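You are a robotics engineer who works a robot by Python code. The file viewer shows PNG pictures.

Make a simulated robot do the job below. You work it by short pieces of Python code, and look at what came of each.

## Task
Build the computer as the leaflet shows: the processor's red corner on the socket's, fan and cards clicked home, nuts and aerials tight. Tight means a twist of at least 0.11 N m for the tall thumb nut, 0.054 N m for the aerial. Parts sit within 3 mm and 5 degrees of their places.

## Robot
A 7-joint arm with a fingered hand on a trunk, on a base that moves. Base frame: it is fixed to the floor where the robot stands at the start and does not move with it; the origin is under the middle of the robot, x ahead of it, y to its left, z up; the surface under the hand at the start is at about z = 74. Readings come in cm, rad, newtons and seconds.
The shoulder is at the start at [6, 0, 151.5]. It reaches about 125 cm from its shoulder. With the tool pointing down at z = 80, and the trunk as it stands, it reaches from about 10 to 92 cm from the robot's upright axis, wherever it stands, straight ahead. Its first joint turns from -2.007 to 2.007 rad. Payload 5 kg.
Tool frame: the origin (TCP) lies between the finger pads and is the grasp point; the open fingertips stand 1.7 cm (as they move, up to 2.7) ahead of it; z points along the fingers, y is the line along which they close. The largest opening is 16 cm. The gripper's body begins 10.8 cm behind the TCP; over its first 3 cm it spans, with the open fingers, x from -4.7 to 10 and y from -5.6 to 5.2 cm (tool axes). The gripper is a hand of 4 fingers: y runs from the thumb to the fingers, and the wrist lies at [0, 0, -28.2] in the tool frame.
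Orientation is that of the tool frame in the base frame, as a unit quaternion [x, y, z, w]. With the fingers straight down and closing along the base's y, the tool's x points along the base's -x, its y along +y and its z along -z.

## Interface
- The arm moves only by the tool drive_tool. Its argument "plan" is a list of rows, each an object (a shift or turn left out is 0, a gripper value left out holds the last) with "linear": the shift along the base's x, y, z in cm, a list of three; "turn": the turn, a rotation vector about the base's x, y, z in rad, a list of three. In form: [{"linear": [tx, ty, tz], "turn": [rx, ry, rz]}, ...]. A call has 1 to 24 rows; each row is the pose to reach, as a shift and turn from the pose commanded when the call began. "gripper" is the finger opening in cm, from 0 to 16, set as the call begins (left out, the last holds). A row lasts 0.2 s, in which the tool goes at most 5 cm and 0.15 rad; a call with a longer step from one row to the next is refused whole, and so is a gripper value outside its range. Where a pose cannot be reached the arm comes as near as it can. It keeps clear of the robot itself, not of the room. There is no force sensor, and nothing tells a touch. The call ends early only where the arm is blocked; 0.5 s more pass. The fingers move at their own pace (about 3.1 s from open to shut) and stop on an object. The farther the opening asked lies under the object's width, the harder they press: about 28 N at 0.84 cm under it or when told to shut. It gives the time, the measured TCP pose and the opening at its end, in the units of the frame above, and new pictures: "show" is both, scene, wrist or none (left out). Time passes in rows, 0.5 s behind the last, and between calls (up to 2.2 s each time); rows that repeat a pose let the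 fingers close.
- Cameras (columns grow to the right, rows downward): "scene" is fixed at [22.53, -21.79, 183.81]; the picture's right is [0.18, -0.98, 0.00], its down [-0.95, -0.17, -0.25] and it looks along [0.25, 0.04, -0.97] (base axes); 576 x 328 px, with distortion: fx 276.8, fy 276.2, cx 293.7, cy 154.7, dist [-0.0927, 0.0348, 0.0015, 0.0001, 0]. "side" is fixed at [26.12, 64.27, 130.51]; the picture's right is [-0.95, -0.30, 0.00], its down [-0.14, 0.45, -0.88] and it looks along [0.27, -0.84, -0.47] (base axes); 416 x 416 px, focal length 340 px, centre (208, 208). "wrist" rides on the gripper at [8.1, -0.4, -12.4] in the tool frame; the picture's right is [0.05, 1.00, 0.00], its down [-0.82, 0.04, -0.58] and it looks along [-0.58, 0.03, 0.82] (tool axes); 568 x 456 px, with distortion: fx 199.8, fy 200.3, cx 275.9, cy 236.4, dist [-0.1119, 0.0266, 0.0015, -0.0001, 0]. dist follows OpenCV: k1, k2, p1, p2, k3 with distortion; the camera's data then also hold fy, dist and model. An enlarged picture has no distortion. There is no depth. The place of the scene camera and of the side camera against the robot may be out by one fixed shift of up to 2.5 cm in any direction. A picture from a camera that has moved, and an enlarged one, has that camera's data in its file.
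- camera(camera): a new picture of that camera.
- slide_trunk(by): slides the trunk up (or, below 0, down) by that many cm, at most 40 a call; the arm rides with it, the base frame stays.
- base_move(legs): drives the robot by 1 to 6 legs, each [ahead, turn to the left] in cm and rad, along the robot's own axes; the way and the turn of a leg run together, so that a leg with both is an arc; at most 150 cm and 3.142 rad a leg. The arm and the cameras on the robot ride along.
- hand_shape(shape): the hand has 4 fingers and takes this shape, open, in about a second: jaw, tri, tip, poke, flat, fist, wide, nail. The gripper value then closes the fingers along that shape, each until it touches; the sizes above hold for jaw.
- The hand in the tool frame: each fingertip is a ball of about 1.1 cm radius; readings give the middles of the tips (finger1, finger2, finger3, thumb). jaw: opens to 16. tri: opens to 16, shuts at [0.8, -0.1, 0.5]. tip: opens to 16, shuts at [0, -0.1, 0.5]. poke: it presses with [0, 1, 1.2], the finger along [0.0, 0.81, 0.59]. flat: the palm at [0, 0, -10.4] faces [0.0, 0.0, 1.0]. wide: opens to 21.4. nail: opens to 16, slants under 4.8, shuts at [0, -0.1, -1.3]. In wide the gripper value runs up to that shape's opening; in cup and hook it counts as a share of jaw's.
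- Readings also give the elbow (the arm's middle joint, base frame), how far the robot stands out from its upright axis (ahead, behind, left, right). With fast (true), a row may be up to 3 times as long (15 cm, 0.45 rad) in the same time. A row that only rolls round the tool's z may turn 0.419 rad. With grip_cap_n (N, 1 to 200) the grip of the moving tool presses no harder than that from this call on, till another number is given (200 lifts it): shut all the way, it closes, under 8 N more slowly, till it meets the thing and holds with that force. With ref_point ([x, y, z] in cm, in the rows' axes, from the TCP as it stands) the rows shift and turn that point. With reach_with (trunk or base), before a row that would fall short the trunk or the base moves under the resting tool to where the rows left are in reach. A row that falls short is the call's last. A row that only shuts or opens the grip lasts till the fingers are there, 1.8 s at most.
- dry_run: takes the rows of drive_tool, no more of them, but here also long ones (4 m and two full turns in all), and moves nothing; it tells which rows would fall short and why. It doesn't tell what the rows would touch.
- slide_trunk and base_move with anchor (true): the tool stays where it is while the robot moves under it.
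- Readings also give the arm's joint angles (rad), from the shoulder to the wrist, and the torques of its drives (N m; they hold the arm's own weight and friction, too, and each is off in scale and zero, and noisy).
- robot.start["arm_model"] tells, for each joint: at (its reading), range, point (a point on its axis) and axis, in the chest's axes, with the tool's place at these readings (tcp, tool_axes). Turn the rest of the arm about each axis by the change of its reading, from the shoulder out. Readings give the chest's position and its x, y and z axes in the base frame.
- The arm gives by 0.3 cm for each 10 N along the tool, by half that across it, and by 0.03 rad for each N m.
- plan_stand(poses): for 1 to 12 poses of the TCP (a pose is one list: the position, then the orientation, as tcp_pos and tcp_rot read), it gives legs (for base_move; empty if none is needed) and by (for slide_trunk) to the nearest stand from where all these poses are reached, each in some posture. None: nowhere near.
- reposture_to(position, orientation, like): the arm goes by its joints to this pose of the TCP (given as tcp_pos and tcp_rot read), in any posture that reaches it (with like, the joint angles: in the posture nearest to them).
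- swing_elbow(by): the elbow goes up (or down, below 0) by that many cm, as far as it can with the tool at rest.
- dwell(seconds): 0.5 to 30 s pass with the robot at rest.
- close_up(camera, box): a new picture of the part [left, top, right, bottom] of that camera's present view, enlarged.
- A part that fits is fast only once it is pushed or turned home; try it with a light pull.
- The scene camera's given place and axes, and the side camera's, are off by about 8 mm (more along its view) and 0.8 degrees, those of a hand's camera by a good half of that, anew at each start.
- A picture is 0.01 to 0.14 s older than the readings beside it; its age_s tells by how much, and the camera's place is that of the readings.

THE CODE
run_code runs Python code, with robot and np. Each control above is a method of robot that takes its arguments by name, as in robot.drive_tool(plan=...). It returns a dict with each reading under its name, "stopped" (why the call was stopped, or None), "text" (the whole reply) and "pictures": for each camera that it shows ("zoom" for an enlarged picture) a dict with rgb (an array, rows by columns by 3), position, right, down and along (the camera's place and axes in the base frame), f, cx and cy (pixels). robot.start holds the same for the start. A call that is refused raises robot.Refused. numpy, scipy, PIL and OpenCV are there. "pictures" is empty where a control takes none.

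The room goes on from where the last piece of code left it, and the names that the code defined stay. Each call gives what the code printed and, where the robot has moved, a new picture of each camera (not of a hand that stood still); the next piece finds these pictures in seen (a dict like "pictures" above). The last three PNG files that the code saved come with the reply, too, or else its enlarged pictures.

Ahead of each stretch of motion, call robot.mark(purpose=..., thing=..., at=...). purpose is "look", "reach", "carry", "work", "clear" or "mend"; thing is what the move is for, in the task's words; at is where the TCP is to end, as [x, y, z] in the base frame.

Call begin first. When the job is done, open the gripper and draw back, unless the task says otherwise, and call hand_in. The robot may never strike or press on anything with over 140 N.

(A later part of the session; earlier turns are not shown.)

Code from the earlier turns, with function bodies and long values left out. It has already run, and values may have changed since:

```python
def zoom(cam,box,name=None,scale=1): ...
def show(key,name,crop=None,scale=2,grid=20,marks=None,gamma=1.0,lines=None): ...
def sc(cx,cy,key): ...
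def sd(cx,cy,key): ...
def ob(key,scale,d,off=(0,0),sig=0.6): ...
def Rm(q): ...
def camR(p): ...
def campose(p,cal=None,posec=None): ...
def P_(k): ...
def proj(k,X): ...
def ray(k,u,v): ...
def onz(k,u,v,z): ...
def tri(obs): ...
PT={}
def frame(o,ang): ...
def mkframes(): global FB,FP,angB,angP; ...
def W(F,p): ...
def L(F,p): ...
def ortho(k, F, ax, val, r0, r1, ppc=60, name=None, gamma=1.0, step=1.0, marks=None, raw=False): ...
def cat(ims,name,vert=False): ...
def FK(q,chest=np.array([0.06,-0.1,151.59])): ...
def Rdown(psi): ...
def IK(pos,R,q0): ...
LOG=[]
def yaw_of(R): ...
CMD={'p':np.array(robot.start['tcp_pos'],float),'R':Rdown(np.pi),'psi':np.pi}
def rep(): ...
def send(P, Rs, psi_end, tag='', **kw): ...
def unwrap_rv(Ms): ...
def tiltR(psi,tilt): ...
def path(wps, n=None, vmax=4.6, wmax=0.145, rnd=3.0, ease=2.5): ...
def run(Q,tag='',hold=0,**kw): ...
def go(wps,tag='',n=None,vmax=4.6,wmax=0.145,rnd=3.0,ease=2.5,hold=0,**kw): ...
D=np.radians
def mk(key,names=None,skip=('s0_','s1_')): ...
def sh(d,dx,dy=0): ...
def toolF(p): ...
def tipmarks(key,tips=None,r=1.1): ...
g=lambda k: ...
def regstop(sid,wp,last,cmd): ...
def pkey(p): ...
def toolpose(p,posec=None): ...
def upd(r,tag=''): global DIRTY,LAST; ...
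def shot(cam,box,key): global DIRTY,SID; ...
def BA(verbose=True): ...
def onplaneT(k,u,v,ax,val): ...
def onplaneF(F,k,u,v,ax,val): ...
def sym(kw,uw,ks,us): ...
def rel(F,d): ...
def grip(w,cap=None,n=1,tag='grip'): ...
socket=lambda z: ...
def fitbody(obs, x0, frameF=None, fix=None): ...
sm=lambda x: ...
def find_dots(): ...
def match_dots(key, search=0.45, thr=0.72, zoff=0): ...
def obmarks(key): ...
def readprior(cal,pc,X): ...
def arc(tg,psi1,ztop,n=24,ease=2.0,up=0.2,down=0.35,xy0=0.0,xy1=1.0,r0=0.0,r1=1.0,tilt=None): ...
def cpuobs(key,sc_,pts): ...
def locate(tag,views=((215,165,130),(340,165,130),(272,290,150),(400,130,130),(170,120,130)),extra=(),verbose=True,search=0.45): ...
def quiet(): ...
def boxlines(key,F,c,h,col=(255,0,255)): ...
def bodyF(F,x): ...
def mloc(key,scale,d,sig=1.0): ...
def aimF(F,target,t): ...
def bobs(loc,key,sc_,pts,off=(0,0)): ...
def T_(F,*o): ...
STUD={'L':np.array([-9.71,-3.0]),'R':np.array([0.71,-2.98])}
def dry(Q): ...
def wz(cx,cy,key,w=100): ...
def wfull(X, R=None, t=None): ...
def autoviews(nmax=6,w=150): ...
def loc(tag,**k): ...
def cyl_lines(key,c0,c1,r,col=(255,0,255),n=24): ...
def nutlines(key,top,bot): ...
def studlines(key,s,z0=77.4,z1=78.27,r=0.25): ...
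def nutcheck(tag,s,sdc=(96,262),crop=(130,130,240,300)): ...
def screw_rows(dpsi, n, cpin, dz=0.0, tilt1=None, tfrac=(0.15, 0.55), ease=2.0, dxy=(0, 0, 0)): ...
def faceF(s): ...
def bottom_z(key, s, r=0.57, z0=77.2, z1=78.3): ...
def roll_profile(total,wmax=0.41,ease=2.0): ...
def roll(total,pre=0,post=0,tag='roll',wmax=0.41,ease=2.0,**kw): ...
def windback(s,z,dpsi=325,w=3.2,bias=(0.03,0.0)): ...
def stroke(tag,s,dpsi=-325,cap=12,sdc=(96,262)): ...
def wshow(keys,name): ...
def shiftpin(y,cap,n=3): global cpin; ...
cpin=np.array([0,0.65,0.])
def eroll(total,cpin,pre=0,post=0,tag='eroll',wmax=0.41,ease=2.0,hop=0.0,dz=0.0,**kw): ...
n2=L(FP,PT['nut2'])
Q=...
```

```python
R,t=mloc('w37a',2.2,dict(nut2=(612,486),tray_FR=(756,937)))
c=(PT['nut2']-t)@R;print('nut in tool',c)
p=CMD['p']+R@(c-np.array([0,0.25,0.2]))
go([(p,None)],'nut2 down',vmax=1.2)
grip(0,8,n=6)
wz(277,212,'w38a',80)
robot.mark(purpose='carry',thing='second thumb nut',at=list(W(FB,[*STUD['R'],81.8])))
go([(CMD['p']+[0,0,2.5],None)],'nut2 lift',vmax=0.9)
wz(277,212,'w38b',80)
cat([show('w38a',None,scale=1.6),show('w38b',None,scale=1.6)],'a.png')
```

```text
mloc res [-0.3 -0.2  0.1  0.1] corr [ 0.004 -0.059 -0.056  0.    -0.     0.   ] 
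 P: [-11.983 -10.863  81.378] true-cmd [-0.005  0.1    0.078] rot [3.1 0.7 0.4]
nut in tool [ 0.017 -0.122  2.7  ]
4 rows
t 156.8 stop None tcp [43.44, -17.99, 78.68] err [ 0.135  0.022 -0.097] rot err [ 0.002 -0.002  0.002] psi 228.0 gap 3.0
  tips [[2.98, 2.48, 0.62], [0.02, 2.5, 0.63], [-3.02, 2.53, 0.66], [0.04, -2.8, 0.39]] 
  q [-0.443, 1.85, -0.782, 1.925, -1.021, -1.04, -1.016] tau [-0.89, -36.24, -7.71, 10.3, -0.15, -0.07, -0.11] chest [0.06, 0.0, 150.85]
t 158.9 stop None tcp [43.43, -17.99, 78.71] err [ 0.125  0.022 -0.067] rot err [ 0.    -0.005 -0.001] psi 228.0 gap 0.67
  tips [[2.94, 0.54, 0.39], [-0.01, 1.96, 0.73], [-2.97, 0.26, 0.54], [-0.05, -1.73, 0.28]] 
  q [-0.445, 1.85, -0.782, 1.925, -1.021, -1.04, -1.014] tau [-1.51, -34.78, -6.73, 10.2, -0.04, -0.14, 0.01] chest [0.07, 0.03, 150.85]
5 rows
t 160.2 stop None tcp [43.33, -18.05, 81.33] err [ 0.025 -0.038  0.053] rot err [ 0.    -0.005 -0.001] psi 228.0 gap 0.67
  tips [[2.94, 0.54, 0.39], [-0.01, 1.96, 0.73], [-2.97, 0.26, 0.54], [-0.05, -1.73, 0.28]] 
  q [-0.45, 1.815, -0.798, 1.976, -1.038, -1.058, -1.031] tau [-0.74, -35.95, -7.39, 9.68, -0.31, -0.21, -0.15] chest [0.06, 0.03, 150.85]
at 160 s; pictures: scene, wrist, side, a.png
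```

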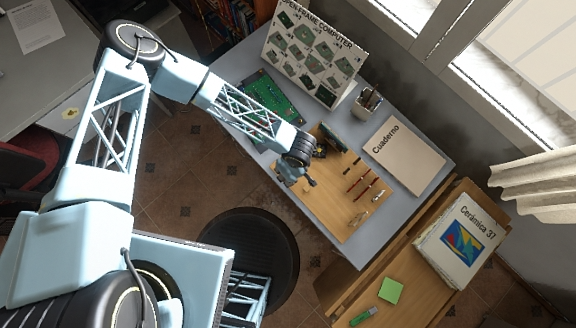

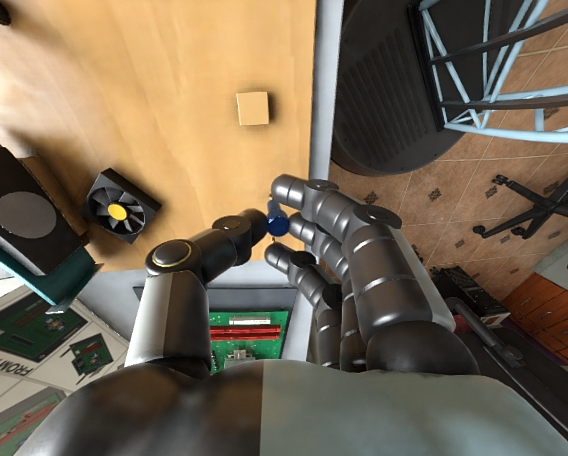

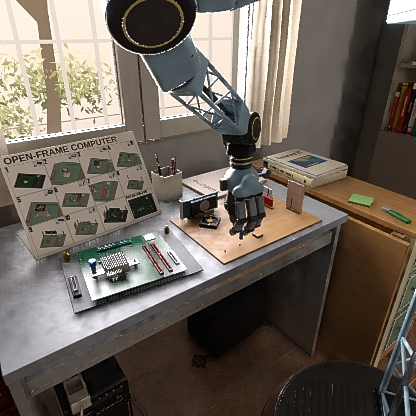

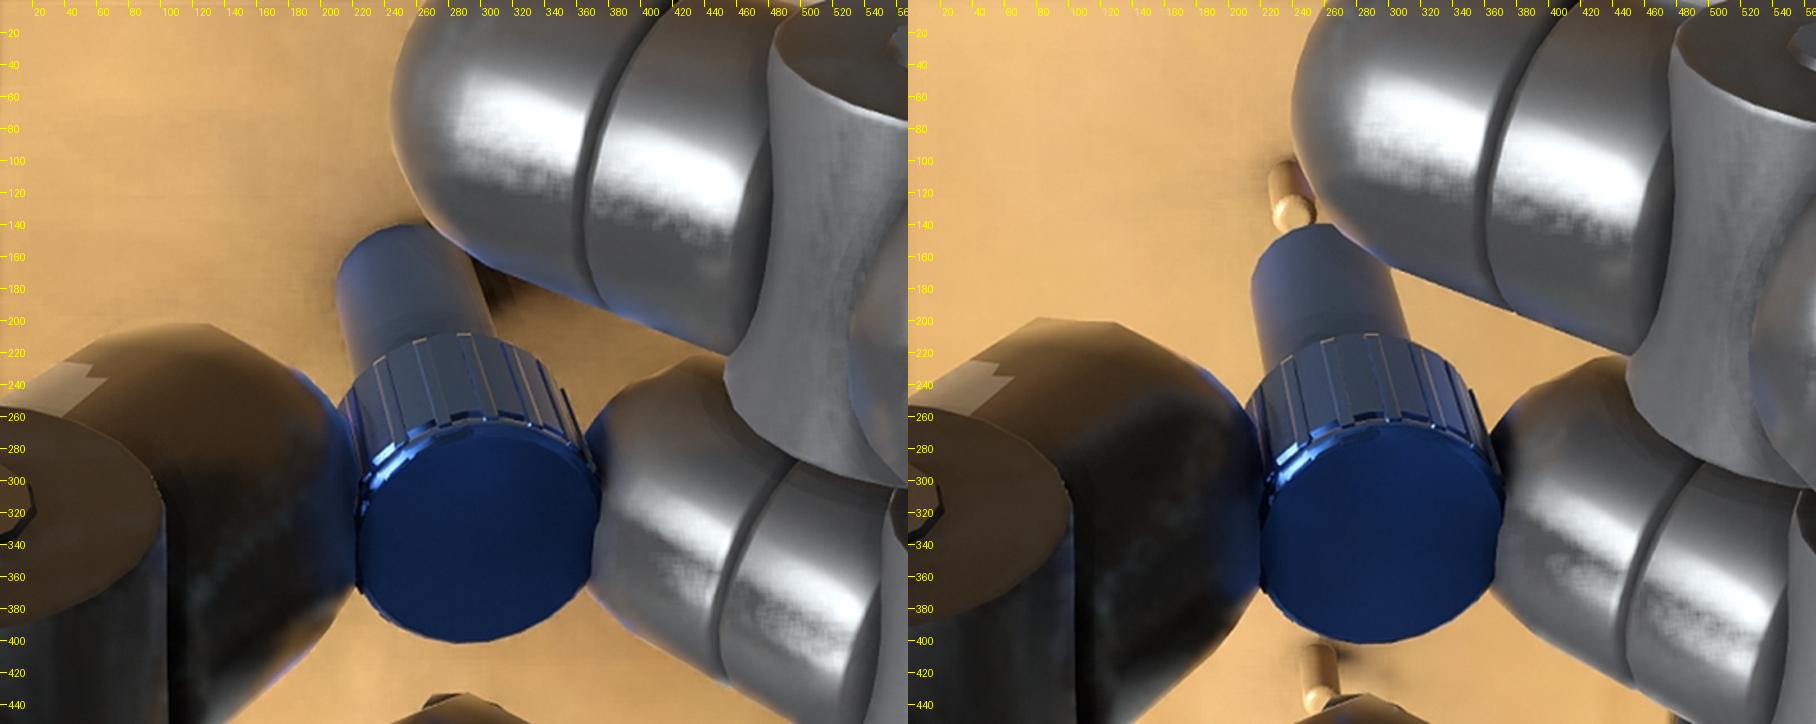

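```python
nt=onplaneT('w38b',295.6,337.5,2,0.1);nb=onplaneT('w38b',257,140,2,3.98)-[0.56,0,0];print(nt,nb)
ax=(nb-nt)/np.linalg.norm(nb-nt)
tilt=np.array([ax[1],-ax[0],0]);print(tilt,tiltR(0,tilt)@ax)
psi1=D(395)
tg=W(FB,[*STUD['R'],78.75])-tiltR(psi1,tilt)@nb
Q=arc(tg,psi1,85.5,n=24,ease=3,up=0.25,down=0.2,xy0=0.02,xy1=0.9,r0=0.0,r1=1.0,tilt=tilt)
if dry(Q):
    run(Q,'carry nut2')
    R,t=nutcheck('39',STUD['R'],sdc=(135,250),crop=(150,130,260,300))
```

```text
[0.004 0.375 0.1  ] [-0.052 -0.114  3.98 ]
[-0.125  0.014  0.   ] [-0.  0. -1.]
arc max step 2.36 cm 0.133 rad
every row is in reach
t 168.2 stop None tcp [66.97, 1.62, 82.68] err [ 0.184  0.023 -0.033] rot err [ 0.003  0.    -0.002] psi 395.0 gap 0.61
  tips [[2.94, 0.54, 0.39], [0.01, 1.88, 0.74], [-2.97, 0.26, 0.54], [-0.03, -1.68, 0.41]] 
  q [-0.182, 1.388, -0.129, 1.66, -2.473, -0.037, -2.686] tau [1.04, -48.51, 3.19, -0.61, -0.01, -0.04, -0.07] chest [-0.02, -0.08, 151.0]
locate 51 dots rms 0.82 B: [ 0.565 -3.331 82.695] true-cmd [-0.074  0.025 -0.019] rot(B axes, mrad) [-2.7  1.4 -4.8] corr [ 0.083  0.062 -0.044  0.001  0.001 -0.004]
nut top [ 0.637 -2.954 82.641] bottom [ 0.632 -2.966 78.73 ]
at 168 s; pictures: scene, wrist, side, a.png
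```

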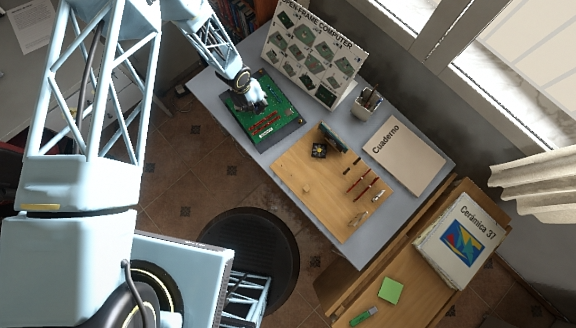

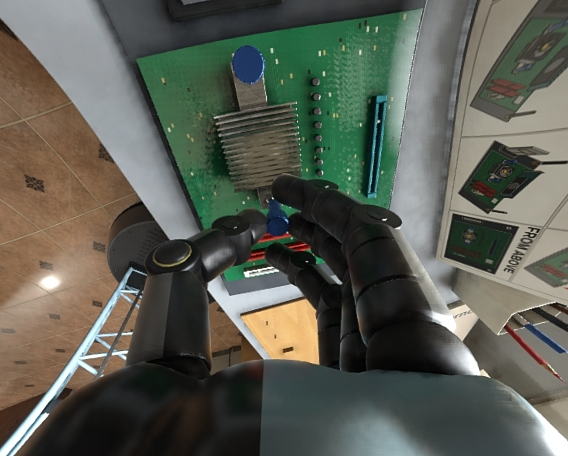

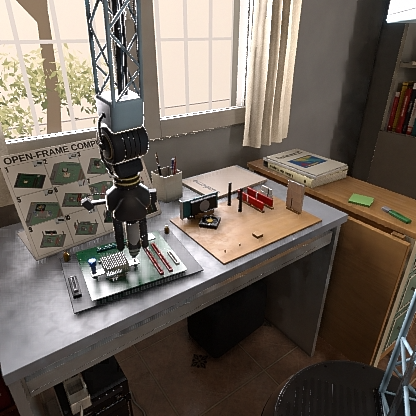

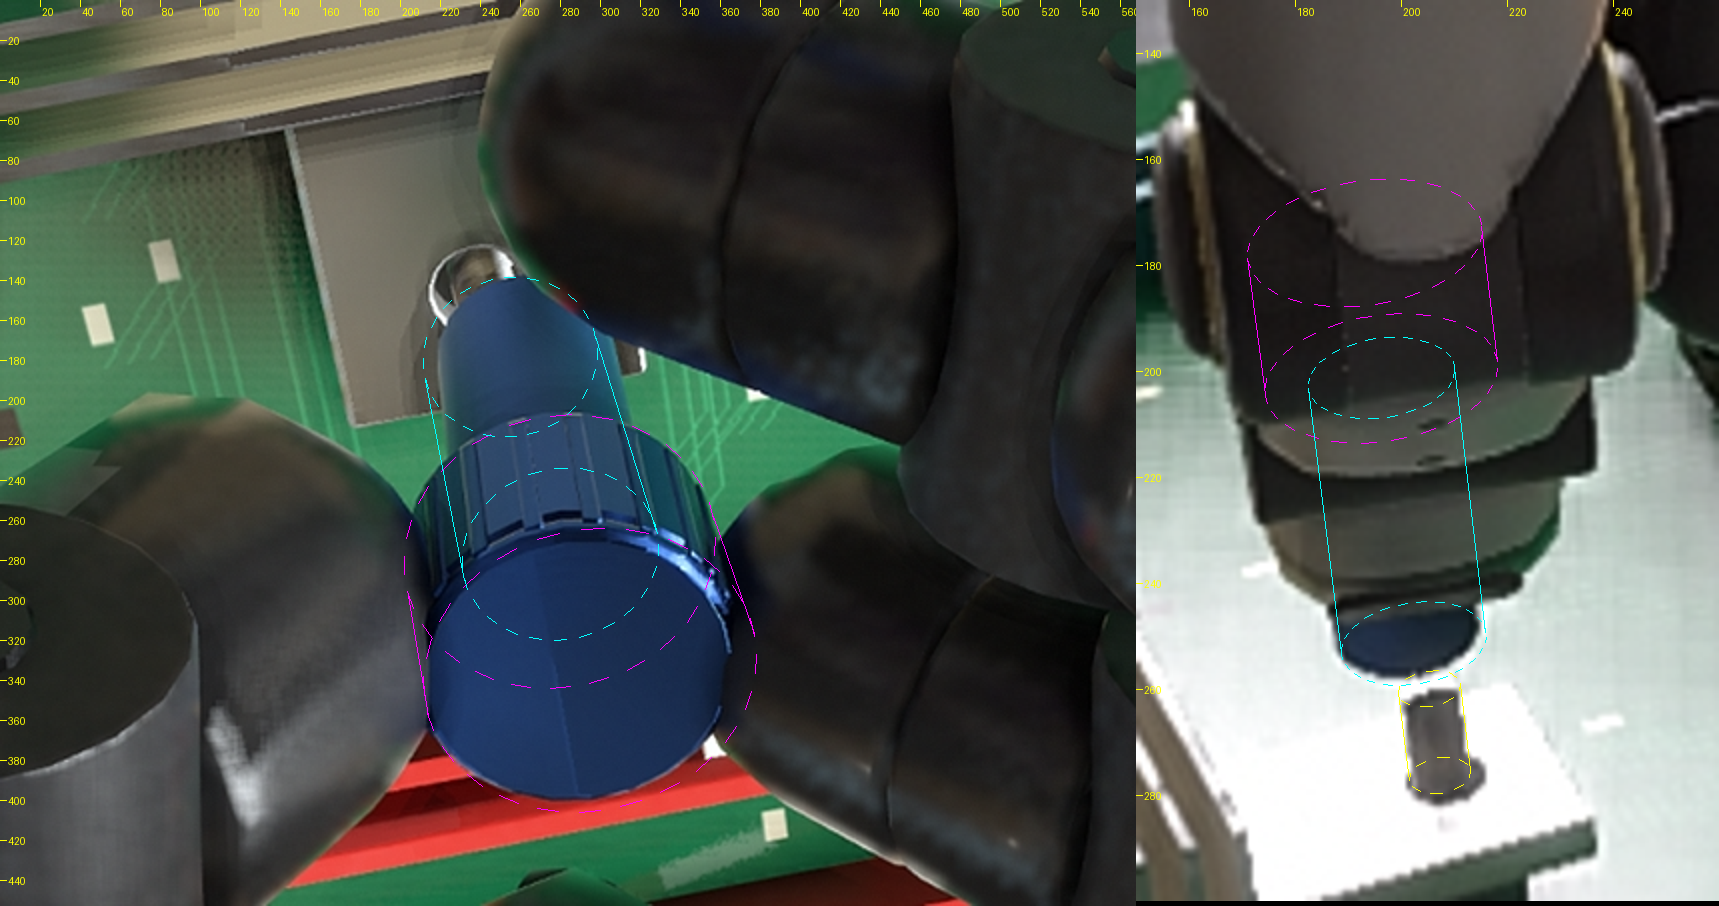

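```python
nt=onplaneT('w39b',288,335,2,0.12);nb=np.array([-0.02,-0.02,4.0]);print(nt)
ax=(nb-nt)/np.linalg.norm(nb-nt);tilt=np.array([ax[1],-ax[0],0])
off=t-CMD['p']
tg=W(FB,[*STUD['R'],78.42])-tiltR(CMD['psi'],tilt)@nb-off*0.6
go([(tg,None,tilt)],'nut2 over stud',n=3,hold=1)
R,t=nutcheck('40',STUD['R'],sdc=(135,250),crop=(150,130,260,300))
```

```text
[0.019 0.291 0.12 ]
3 rows
t 169.2 stop None tcp [67.0, 1.57, 82.29] err [ 0.22   0.072 -0.13 ] rot err [ 0.004 -0.003 -0.001] psi 395.0 gap 0.61
  tips [[2.94, 0.54, 0.39], [0.01, 1.88, 0.74], [-2.97, 0.26, 0.54], [-0.03, -1.68, 0.41]] 
  q [-0.148, 1.391, -0.113, 1.639, -2.487, -0.079, -2.704] tau [0.32, -48.16, 2.73, 0.17, 0.05, 0.16, -0.11] chest [-0.04, -0.09, 151.0]
locate 47 dots rms 0.81 B: [ 0.588 -3.208 82.473] true-cmd [-0.128  0.084  0.053] rot(B axes, mrad) [2.3 4.9 0.3] corr [ 0.087  0.029  0.128 -0.003 -0.003  0.   ]
nut top [ 0.627 -2.911 82.377] bottom [ 0.607 -2.902 78.485]
at 169 s; pictures: scene, wrist, side, a.png
```

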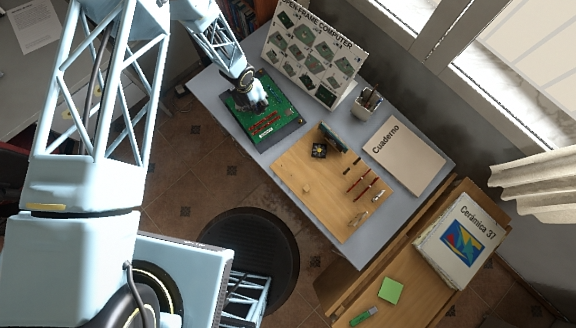

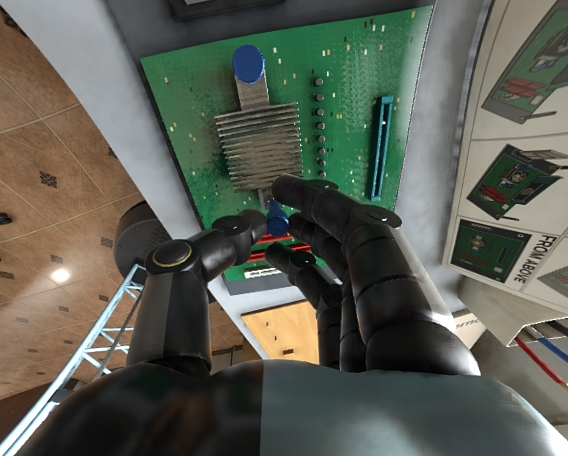

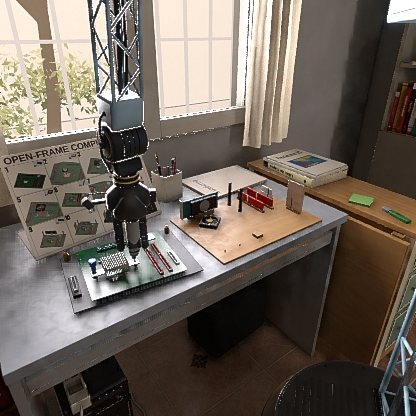

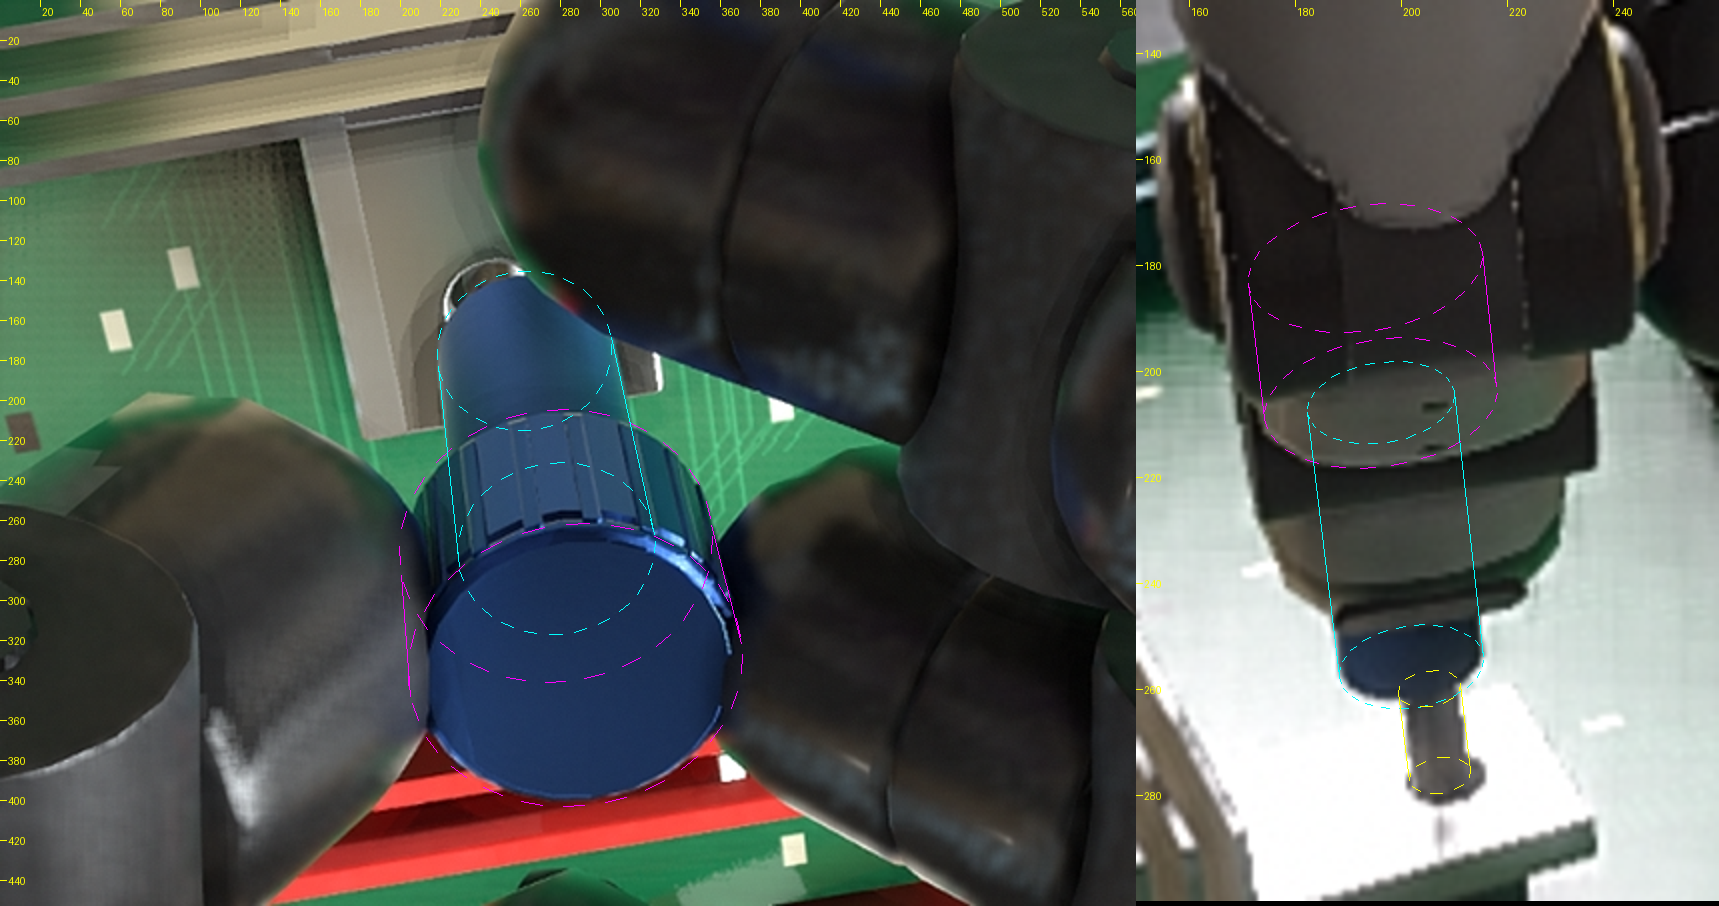

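```python
p1=rel(FB,[0.10,-0.07,-0.1]); p2=rel(FB,[0.10,-0.07,-0.85])
robot.mark(purpose='carry',thing='second thumb nut',at=[float(x) for x in p2])
tl=CMD['tilt'];ps=CMD['psi']
Q=np.array([np.r_[p,ps,*tl] for p in [p1,rel(FB,[0.10,-0.07,-0.25]),rel(FB,[0.10,-0.07,-0.45]),rel(FB,[0.10,-0.07,-0.68]),p2]])
run(Q,'lower nut2')
R,t=nutcheck('80',STUD['R'],sdc=(135,250),crop=(150,130,260,300))
print(bottom_z('sd80a',STUD['R']))
```

```text
t 170.4 stop None tcp [66.96, 1.34, 81.56] err [ 0.3   -0.134 -0.01 ] rot err [ 0.004 -0.003 -0.001] psi 395.0 gap 0.61
  tips [[2.94, 0.54, 0.39], [0.01, 1.88, 0.74], [-2.97, 0.26, 0.54], [-0.03, -1.68, 0.41]] 
  q [-0.145, 1.408, -0.11, 1.627, -2.489, -0.075, -2.704] tau [-1.29, -45.52, 2.58, 1.0, -0.01, -0.1, -0.03] chest [-0.02, -0.1, 151.01]
locate 47 dots rms 0.83 B: [ 0.685 -3.325 81.67 ] true-cmd [-0.131  0.037  0.1  ] rot(B axes, mrad) [-0.4  4.4  0.5] corr [ 0.018  0.097  0.06  -0.001 -0.     0.001]
nut top [ 0.723 -3.028 81.574] bottom [ 0.706 -3.03  77.681]
77.76999999999948
at 170 s; pictures: scene, wrist, side, a.png
```

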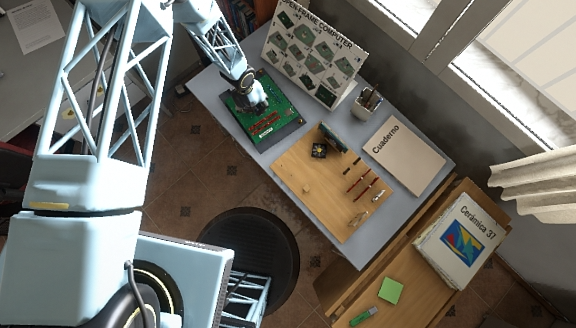

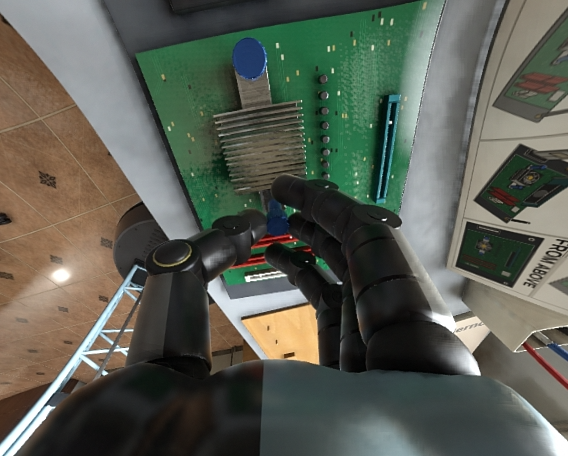

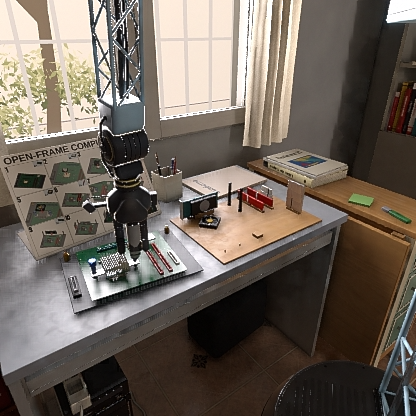

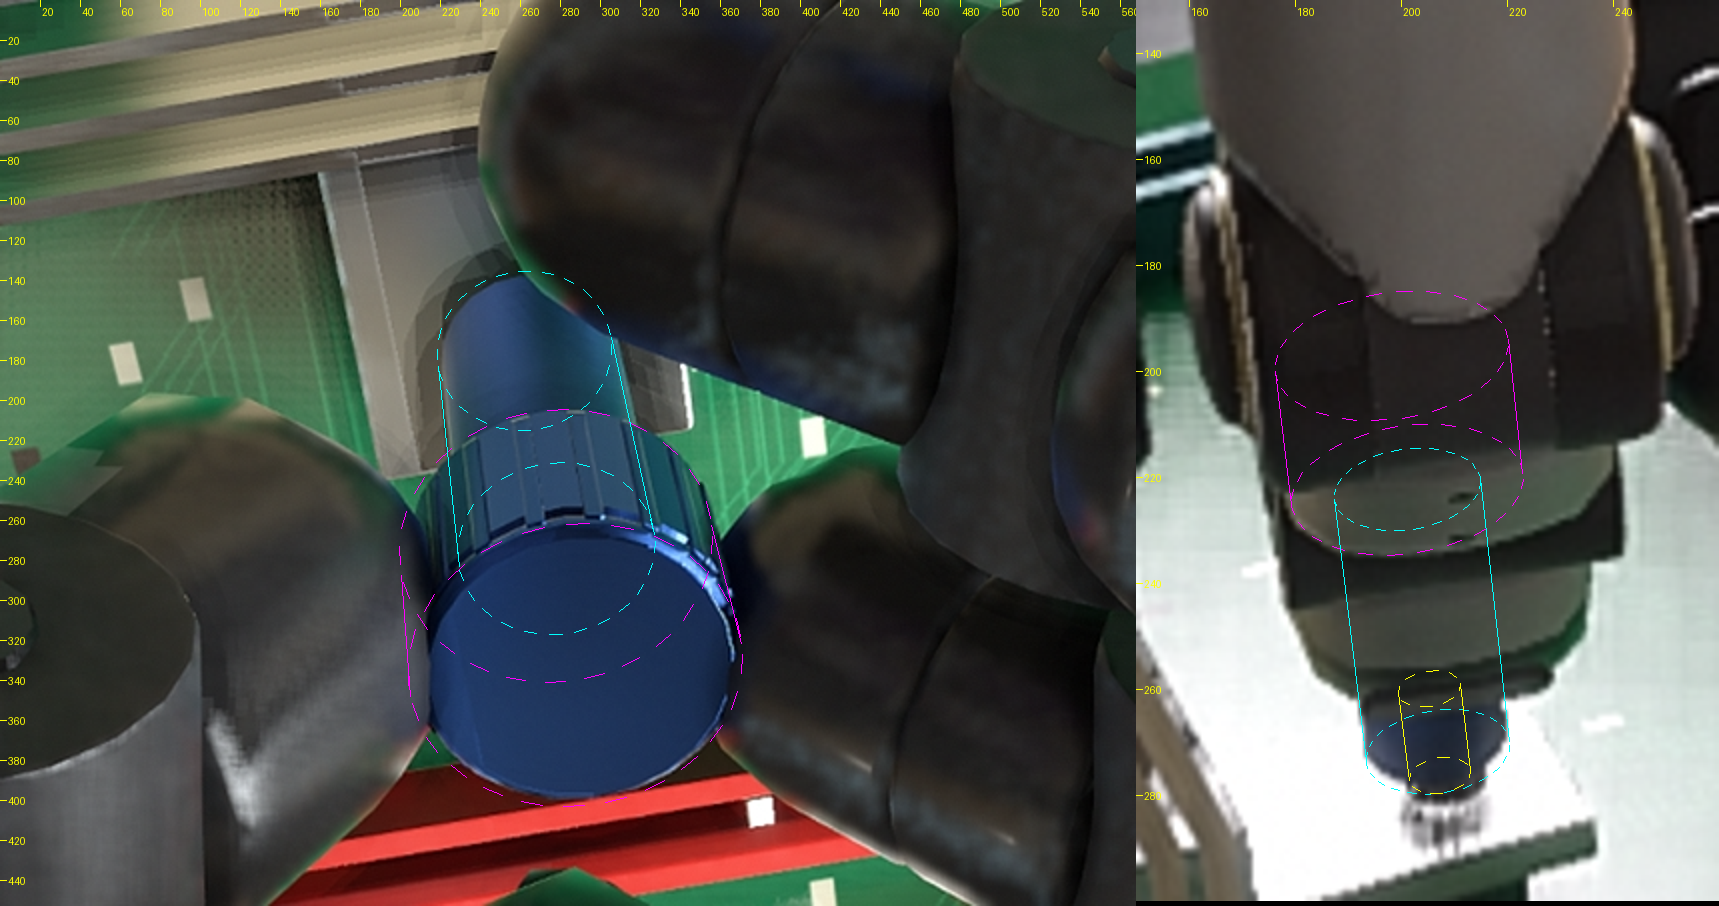

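```python
for tag,l,p,R in LOG[-48:]:
    print(tag,l['t'],np.round(L(FB,p),2),'psi %.0f'%np.degrees(np.arctan2(R[1,0],R[0,0])),'q7',l['joint angles'][6],'gap',l['finger_gap'],'f2',l['fingertips'][1],'th',l['fingertips'][3],'tau',l['joint torques'][4:])
Q=screw_rows(D(-335),24,np.array([0.02,0.26,0.45]),dz=-0.06,tilt1=[0,0,0]);dry(Q)
print(robot.start['arm_model'])
```

```text
jaw 43.6 [ 6.  -4.5 85.5] psi 53 q7 1.784 gap 15.9 f2 [-0.02, 8.88, 0.75] th [0.0, -8.98, 0.5] tau [-0.21, 0.01, -0.11]
above heatsink 49.2 [38.33  1.41 81.  ] psi 53 q7 1.515 gap 6.53 f2 [0.0, 4.33, 0.57] th [0.02, -4.53, 0.38] tau [-0.15, 0.26, 0.08]
heatsink down 50.5 [38.45  1.62 77.52] psi 54 q7 1.497 gap 6.53 f2 [0.0, 4.33, 0.57] th [0.02, -4.53, 0.38] tau [-0.04, 0.17, -0.04]
grip 51.8 [38.45  1.62 77.52] psi 54 q7 1.497 gap 5.37 f2 [0.01, 3.65, 0.56] th [-0.07, -3.87, 0.46] tau [-0.03, -0.01, 0.02]
carry heatsink 56.5 [-4.55 -3.01 81.71] psi 46 q7 1.785 gap 5.31 f2 [0.03, 3.62, 0.64] th [-0.07, -3.87, 0.46] tau [-0.1, -0.13, -0.14]
hs to studs 57.4 [-4.47 -3.1  81.11] psi 46 q7 1.789 gap 5.31 f2 [0.03, 3.62, 0.64] th [-0.07, -3.87, 0.46] tau [0.08, -0.06, -0.14]
hs down 58.7 [-4.48 -3.07 79.66] psi 46 q7 1.78 gap 5.31 f2 [0.03, 3.62, 0.64] th [-0.07, -3.87, 0.46] tau [-0.21, -0.04, -0.04]
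release hs 59.9 [-4.48 -3.07 79.66] psi 46 q7 1.777 gap 6.76 f2 [0.01, 4.4, 0.75] th [0.03, -4.65, 0.43] tau [-0.03, -0.02, -0.17]
hs up 60.9 [-4.48 -3.07 82.86] psi 46 q7 1.791 gap 6.76 f2 [0.01, 4.4, 0.75] th [0.03, -4.65, 0.43] tau [-0.13, -0.02, 0.07]
above nut1 64.9 [25.6 -7.6 81.6] psi 170 q7 0.204 gap 2.73 f2 [0.0, 2.37, 0.64] th [0.07, -2.7, 0.52] tau [0.11, -0.3, 0.01]
nut1 down 66.1 [25.51 -7.56 78.9 ] psi 170 q7 0.201 gap 2.73 f2 [0.0, 2.37, 0.64] th [0.07, -2.7, 0.52] tau [-0.08, 0.03, -0.23]
grip 68.2 [25.51 -7.56 78.9 ] psi 170 q7 0.201 gap 0.63 f2 [-0.03, 1.9, 0.68] th [0.0, -1.93, 0.31] tau [0.03, -0.13, -0.15]
carry nut1 73.1 [-9.89 -3.03 83.05] psi -70 q7 -0.77 gap 0.72 f2 [-0.01, 1.89, 0.55] th [0.0, -1.77, 0.3] tau [0.07, -0.38, 0.05]
nut1 over stud 74.2 [-9.98 -2.98 82.53] psi -70 q7 -0.675 gap 0.72 f2 [-0.01, 1.89, 0.55] th [0.0, -1.77, 0.3] tau [-0.19, -0.23, -0.2]
nut1 on stud 75.4 [-10.02  -3.04  81.93] psi -70 q7 -0.672 gap 0.72 f2 [-0.01, 1.89, 0.55] th [0.0, -1.77, 0.3] tau [-0.14, -0.05, 0.04]
nut1 press 76.1 [-10.01  -3.02  81.63] psi -70 q7 -0.672 gap 0.73 f2 [-0.01, 1.89, 0.55] th [0.0, -1.77, 0.3] tau [0.06, -0.03, -0.14]
screw nut1 a 81.3 [-9.46 -3.14 81.59] psi 100 q7 2.241 gap 0.56 f2 [-0.06, 1.96, 0.75] th [-0.05, -1.86, 0.29] tau [-0.13, -0.88, 0.0]
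screw nut1 a2 82.6 [-9.58 -3.26 81.59] psi 65 q7 2.85 gap 0.56 f2 [-0.02, 1.9, 0.64] th [0.03, -1.67, 0.47] tau [0.03, -0.15, -0.18]
wind back 87.9 [-9.68 -3.01 81.63] psi 30 q7 -2.164 gap 2.91 f2 [-0.04, 2.52, 0.58] th [0.0, -2.7, 0.42] tau [0.13, -0.01, 0.07]
screw nut1 b 92.9 [-9.68 -3.01 81.63] psi 65 q7 2.857 gap 0.52 f2 [-0.05, 1.91, 0.53] th [0.06, -1.77, 0.42] tau [0.81, 0.98, -0.29]
open 93.8 [-9.59 -3.26 81.62] psi 65 q7 2.85 gap 0.84 f2 [0.02, 2.19, 0.63] th [-0.07, -1.89, 0.41] tau [-0.22, 0.03, -0.19]
wind back 98.2 [-9.76 -3.26 81.62] psi 30 q7 -2.395 gap 3.2 f2 [0.07, 2.63, 0.58] th [-0.02, -2.89, 0.36] tau [0.14, 0.1, 0.01]
grip 100.2 [-9.76 -3.26 81.62] psi 30 q7 -2.393 gap 0.63 f2 [-0.03, 2.07, 0.75] th [0.01, -1.72, 0.36] tau [-0.04, 0.05, -0.09]
stroke31 104.2 [-9.59 -3.26 81.62] psi 65 q7 2.848 gap 0.43 f2 [-0.03, 2.07, 0.75] th [-0.04, -1.5, 0.26] tau [0.31, 0.62, -0.23]
open 106.2 [-9.57 -3.33 81.58] psi 65 q7 2.843 gap 3.28 f2 [0.06, 2.76, 0.68] th [0.01, -2.87, 0.43] tau [-0.08, 0.02, -0.08]
wind back 110.4 [-9.78 -3.34 81.58] psi 30 q7 -2.524 gap 3.24 f2 [0.0, 2.64, 0.59] th [0.01, -2.87, 0.43] tau [0.03, 0.0, 0.19]
grip 112.5 [-9.78 -3.34 81.58] psi 30 q7 -2.524 gap 0.67 f2 [0.11, 2.11, 0.66] th [-0.03, -1.58, 0.37] tau [-0.15, 0.72, -0.07]
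stroke32 116.8 [-9.57 -3.33 81.58] psi 65 q7 2.85 gap 0.48 f2 [0.01, 2.11, 0.68] th [-0.05, -1.39, 0.28] tau [0.62, 0.62, -0.07]
open 118.9 [-9.57 -3.33 81.56] psi 65 q7 2.847 gap 3.42 f2 [0.04, 2.75, 0.51] th [0.01, -3.04, 0.4] tau [-0.09, 0.33, -0.17]
wind back 123.2 [-9.69 -3.35 81.56] psi 45 q7 -2.672 gap 3.38 f2 [0.0, 2.68, 0.63] th [-0.03, -2.86, 0.33] tau [-0.11, -0.03, -0.2]
grip 125.9 [-9.69 -3.35 81.56] psi 45 q7 -2.667 gap 0.53 f2 [0.03, 2.09, 0.65] th [0.04, -1.52, 0.31] tau [-0.02, 0.7, 0.06]
stroke33 128.9 [-9.41 -2.78 81.56] psi 175 q7 0.93 gap 0.42 f2 [0.02, 2.22, 0.7] th [0.01, -1.4, 0.23] tau [0.27, -0.81, -0.21]
squeeze 129.7 [-9.21 -2.62 81.56] psi 175 q7 0.918 gap 0.32 f2 [-0.06, 2.28, 0.71] th [0.0, -1.29, 0.28] tau [-0.33, -0.33, 0.02]
tighten 131.1 [-9.12 -3.22 81.56] psi 115 q7 1.955 gap 0.18 f2 [-0.06, 2.28, 0.71] th [0.05, -1.18, 0.19] tau [0.25, -0.32, -0.09]
tighten 132.3 [-9.49 -3.57 81.56] psi 65 q7 2.84 gap 0.17 f2 [-0.06, 2.28, 0.71] th [0.05, -1.18, 0.19] tau [0.19, 0.94, -0.1]
open 134.5 [-9.47 -3.62 81.5 ] psi 65 q7 2.834 gap 3.9 f2 [-0.04, 3.22, 0.75] th [0.04, -3.2, 0.42] tau [0.03, -0.02, -0.03]
wind back 139.8 [-9.69 -3.65 81.55] psi 45 q7 -2.845 gap 3.83 f2 [0.06, 3.08, 0.76] th [0.04, -3.2, 0.42] tau [0.01, 0.01, -0.08]
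grip 142.3 [-9.69 -3.65 81.55] psi 45 q7 -2.841 gap 0.27 f2 [-0.02, 2.67, 0.71] th [-0.01, -1.04, 0.28] tau [0.02, 1.02, -0.06]
tighten 146.7 [-9.07 -3.24 81.55] psi 115 q7 1.957 gap 0.0 f2 [-0.03, 2.55, 0.73] th [-0.01, -0.86, 0.32] tau [1.65, -0.69, 0.01]
tighten 148.0 [-9.47 -3.62 81.55] psi 65 q7 2.833 gap 0.0 f2 [-0.03, 2.55, 0.73] th [-0.01, -1.01, 0.3] tau [2.24, 1.33, 0.25]
release nut1 150.3 [-9.47 -3.62 81.55] psi 65 q7 2.838 gap 3.97 f2 [-0.08, 3.6, 0.71] th [0.05, -3.19, 0.37] tau [-0.01, 0.0, -0.13]
above nut2 155.7 [31.03 -6.95 81.3 ] psi -132 q7 -0.986 gap 3.0 f2 [0.02, 2.5, 0.63] th [0.04, -2.8, 0.39] tau [-0.06, -0.1, 0.05]
nut2 down 156.8 [31.04 -6.79 78.78] psi -132 q7 -1.016 gap 3.0 f2 [0.02, 2.5, 0.63] th [0.04, -2.8, 0.39] tau [-0.15, -0.07, -0.11]
grip 158.9 [31.04 -6.79 78.78] psi -132 q7 -1.014 gap 0.67 f2 [-0.01, 1.96, 0.73] th [-0.05, -1.73, 0.28] tau [-0.04, -0.14, 0.01]
nut2 lift 160.2 [31.04 -6.79 81.28] psi -132 q7 -1.031 gap 0.67 f2 [-0.01, 1.96, 0.73] th [-0.05, -1.73, 0.28] tau [-0.31, -0.21, -0.15]
carry nut2 168.2 [ 0.64 -3.36 82.71] psi 35 q7 -2.686 gap 0.61 f2 [0.01, 1.88, 0.74] th [-0.03, -1.68, 0.41] tau [-0.01, -0.04, -0.07]
nut2 over stud 169.2 [ 0.72 -3.29 82.42] psi 35 q7 -2.704 gap 0.61 f2 [0.01, 1.88, 0.74] th [-0.03, -1.68, 0.41] tau [0.05, 0.16, -0.11]
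lower nut2 170.4 [ 0.82 -3.36 81.57] psi 35 q7 -2.704 gap 0.61 f2 [0.01, 1.88, 0.74] th [-0.03, -1.68, 0.41] tau [-0.01, -0.1, -0.03]
every row is in reach
{'at': [1.59191, 1.19346, 0.525, 1.56923, -0.90059, 0.63722, -2.16002], 'range': [[-1.95477, 1.95477], [-0.31416, 2.70526], [-2.56563, 2.56563], [0.03491, 2.56563], [-2.86234, 2.86234], [-2.00713, 2.00713], [-3.00197, 3.00197]], 'point': [[6.0, 0.04, -9.99], [6.0, 0.04, 0.01], [5.7, -13.88, 5.53], [7.16, -47.78, 14.94], [14.36, -56.67, 4.68], [29.85, -67.04, -20.5], [29.85, -67.04, -27.5]], 'axis': [[0.0, -0.0003, -1.0], [0.9998, -0.0211, 0.0], [-0.0196, -0.9294, 0.3686], [0.869, 0.1665, 0.466], [0.4944, -0.331, -0.8038], [0.5558, 0.8313, -0.0004], [-0.0002, -0.0004, -1.0]], 'slides': [False, False, False, False, False, False, False], 'tcp': [29.84, -67.05, -48.68], 'tool_axes': [[-1.0, 0.0001, 0.0002], [0.0001, 1.0, -0.0004], [-0.0002, -0.0004, -1.0]]}
at 170 s; pictures: scene, wrist, side
```

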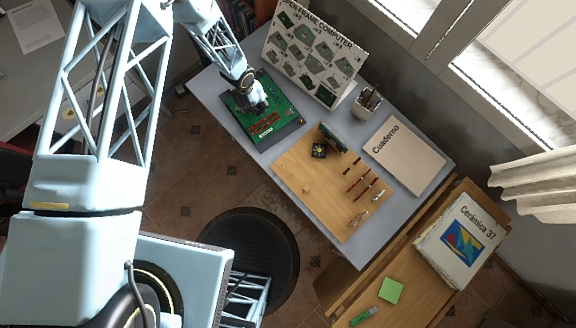

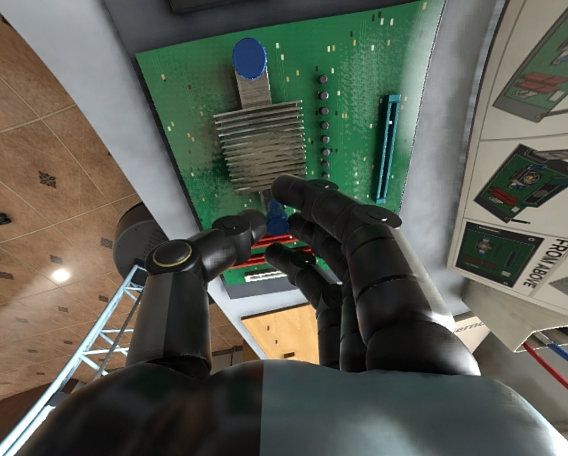

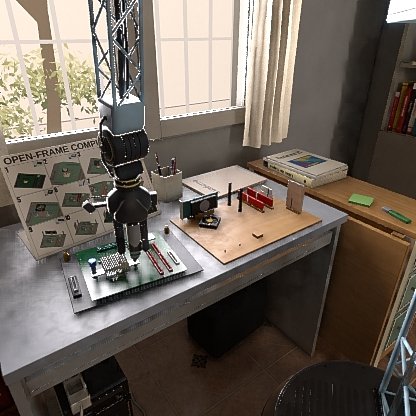

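```python
s=STUD['R']
robot.mark(purpose='work',thing='second thumb nut',at=[float(x) for x in CMD['p']])
cp0=np.array([0.02,0.26,0.45])
Q=screw_rows(D(-150),19,cp0,dz=-0.03,tilt1=[0,0,0],tfrac=(0.2,0.7))
run(Q,'screw nut2 a')
cpin=np.array([0,0.27,0.])
eroll(D(-180),cpin,tag='screw nut2 a2')
R,t=loc('w81')
wz(277,212,'w81b',80);sd(135,250,'sd81a');print('bottom',bottom_z('sd81a',s))
print('pinch',L(FB,t+R@np.array([0,0.27,0.45])))
cat([show('w81b',None,crop=(160,160,400,420),scale=3,gamma=0.6),ortho('sd81a',faceF(s),1,-0.57,(-1.2,1.2),(76.5,79),200,step=0.5)],'a.png')
```

```text
t 174.6 stop None tcp [67.19, 1.22, 81.56] err [ 0.097  0.066 -0.002] rot err [ 0.002 -0.003 -0.   ] psi 245.0 gap 0.53
  tips [[2.94, 0.54, 0.39], [0.03, 1.84, 0.55], [-2.97, 0.26, 0.54], [0.08, -1.8, 0.45]] 
  q [-0.396, 1.497, -0.463, 1.583, -1.698, -0.466, -0.63] tau [2.32, -46.61, -5.07, 2.18, -0.3, 0.33, -0.03] chest [-0.03, -0.07, 151.0]
t 177.2 stop None tcp [66.81, 1.43, 81.57] err [0.206 0.047 0.008] rot err [ 0.     0.    -0.003] psi 65.0 gap 0.6
  tips [[2.94, 0.54, 0.39], [-0.03, 1.97, 0.69], [-2.97, 0.18, 0.54], [-0.04, -1.63, 0.39]] 
  q [-0.476, 1.538, -0.557, 1.592, -1.597, -0.557, 2.498] tau [1.06, -44.54, -6.11, 5.02, -1.14, 0.6, 0.31] chest [0.13, 0.06, 150.9]
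locate 40 dots rms 0.73 B: [ 0.764 -3.36  81.626] true-cmd [-0.157 -0.02   0.064] rot(B axes, mrad) [-3.2 -0.1 -1.4] corr [-0.019  0.09   0.01   0.002  0.002  0.002]
bottom 77.66999999999958
pinch [ 0.677 -3.106 81.175]
at 177 s; pictures: scene, wrist, side, a.png
```

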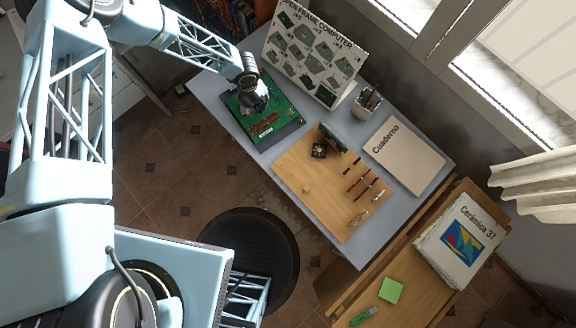

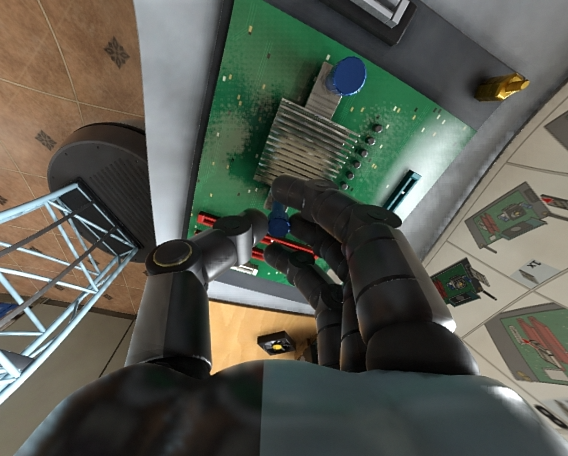

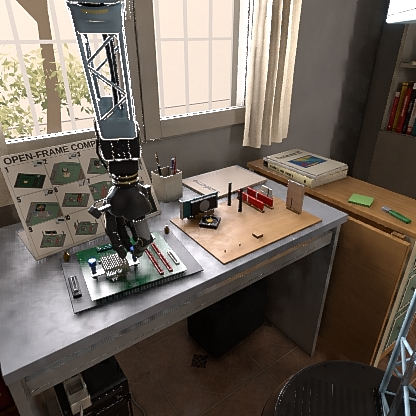

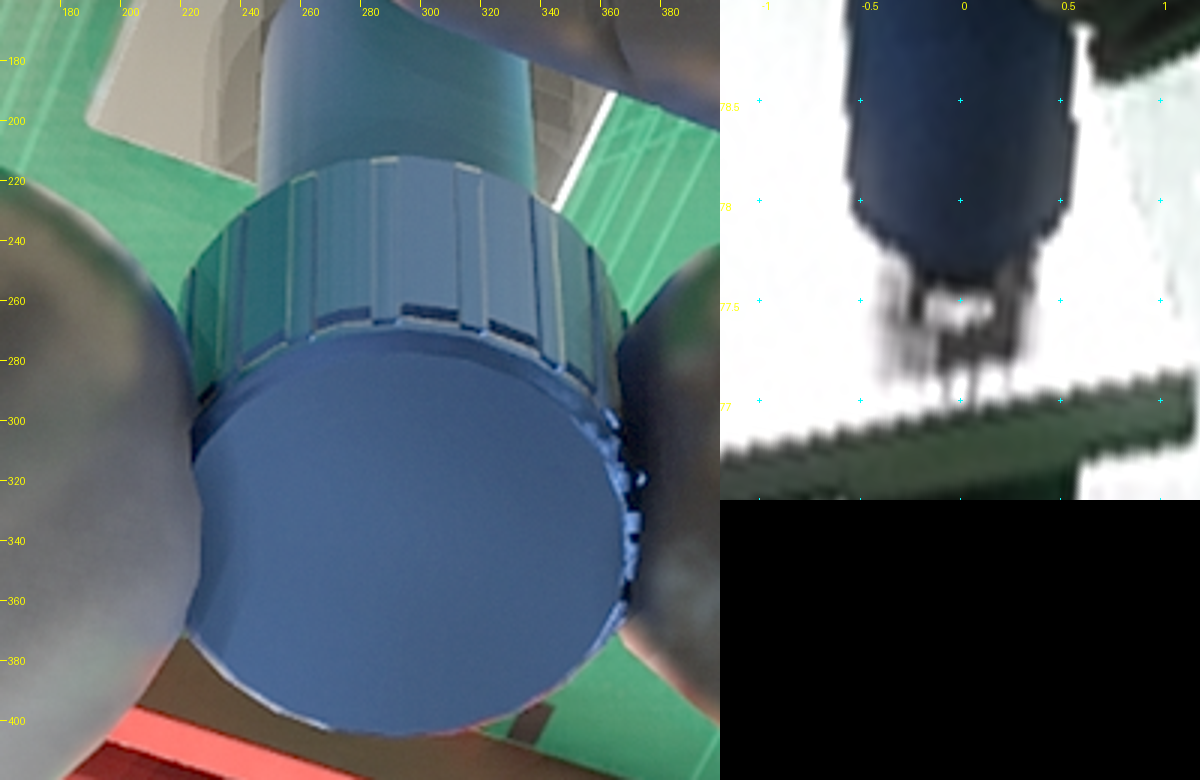

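```python
def spin(total,C1=None,cp=None,pre=0,post=0,hop=0.0,dz=0.0,tag='spin',wmax=0.41,ease=2.0,test=False,**kw):
    # first 'pre' rows: shift so that tool point cp lies on C1; then roll about it
    global cpin
    if cp is not None: cpin=np.array(cp,float)
    C0=CMD['p']+CMD['R']@cpin;C1=C0 if C1 is None else np.array(C1,float)
    ecc=np.hypot(cpin[0],cpin[1]);w=min(wmax,(0.165 if hop else 0.175)/max(ecc,1e-3))
    Q=[np.r_[C0+(C1-C0)*sm((i+1)/pre)-CMD['R']@cpin,CMD['psi'],CMD['tilt']] for i in range(pre)]
    sp=roll_profile(total,w,ease);sp=np.r_[sp,np.full(post,total)]
    for x in sp:
        fr=x/total;z=dz*fr+hop*min(1,min(fr,1-fr)/0.25)
        Q.append(np.r_[C1+[0,0,z]-tiltR(CMD['psi']+x,CMD['tilt'])@cpin,CMD['psi']+x,CMD['tilt']])
    Q=np.array(Q);print(len(Q),'rows');assert len(Q)<=24
    if test: return dry(Q)
    out=run(Q,tag,**kw)
    if out['stopped']: print('STOPPED',out['text'])
    return out
def nutlook(tag,s,sdc):
    R,t=loc('w'+tag)
    wz(277,212,f'w{tag}b',80);sd(*sdc,f'sd{tag}a');print('bottom',bottom_z(f'sd{tag}a',s),'pinch',L(FB,t+R@(cpin+[0,0,0.45])))
    cat([show(f'w{tag}b',None,crop=(160,160,400,420),scale=3,gamma=0.6),ortho(f'sd{tag}a',faceF(s),1,-0.57,(-1.2,1.2),(76.5,79),200,step=0.5)],'a.png')
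C=W(FB,[s[0]+0.1,s[1],81.56])
if spin(D(320),C,[0,0.33,0],pre=3,hop=0.25,test=True):
    spin(D(320),C,[0,0.33,0],pre=3,hop=0.25,tag='wind back',gripper=3.2)
    nutlook('82',s,(135,250))
```

```text
18 rows
every row is in reach
18 rows
t 182.8 stop None tcp [66.97, 1.48, 81.57] err [ 0.169 -0.033  0.01 ] rot err [-0.002 -0.002  0.003] psi 385.0 gap 3.31
  tips [[3.05, 2.58, 0.59], [-0.01, 2.61, 0.56], [-3.05, 2.63, 0.65], [-0.02, -3.0, 0.35]] 
  q [-0.117, 1.41, -0.112, 1.592, -2.47, -0.176, -2.574] tau [-1.77, -49.32, 3.43, -0.7, 0.14, 0.08, -0.06] chest [0.07, -0.13, 150.66]
locate 48 dots rms 0.75 B: [ 0.614 -3.277 81.592] true-cmd [-0.076  0.01   0.032] rot(B axes, mrad) [ 3.6  3.2 -9.6] corr [ 0.041 -0.007  0.069  0.001  0.    -0.011]
bottom 77.60999999999963 pinch [ 0.735 -2.969 81.142]
at 183 s; pictures: scene, wrist, side, a.png
```

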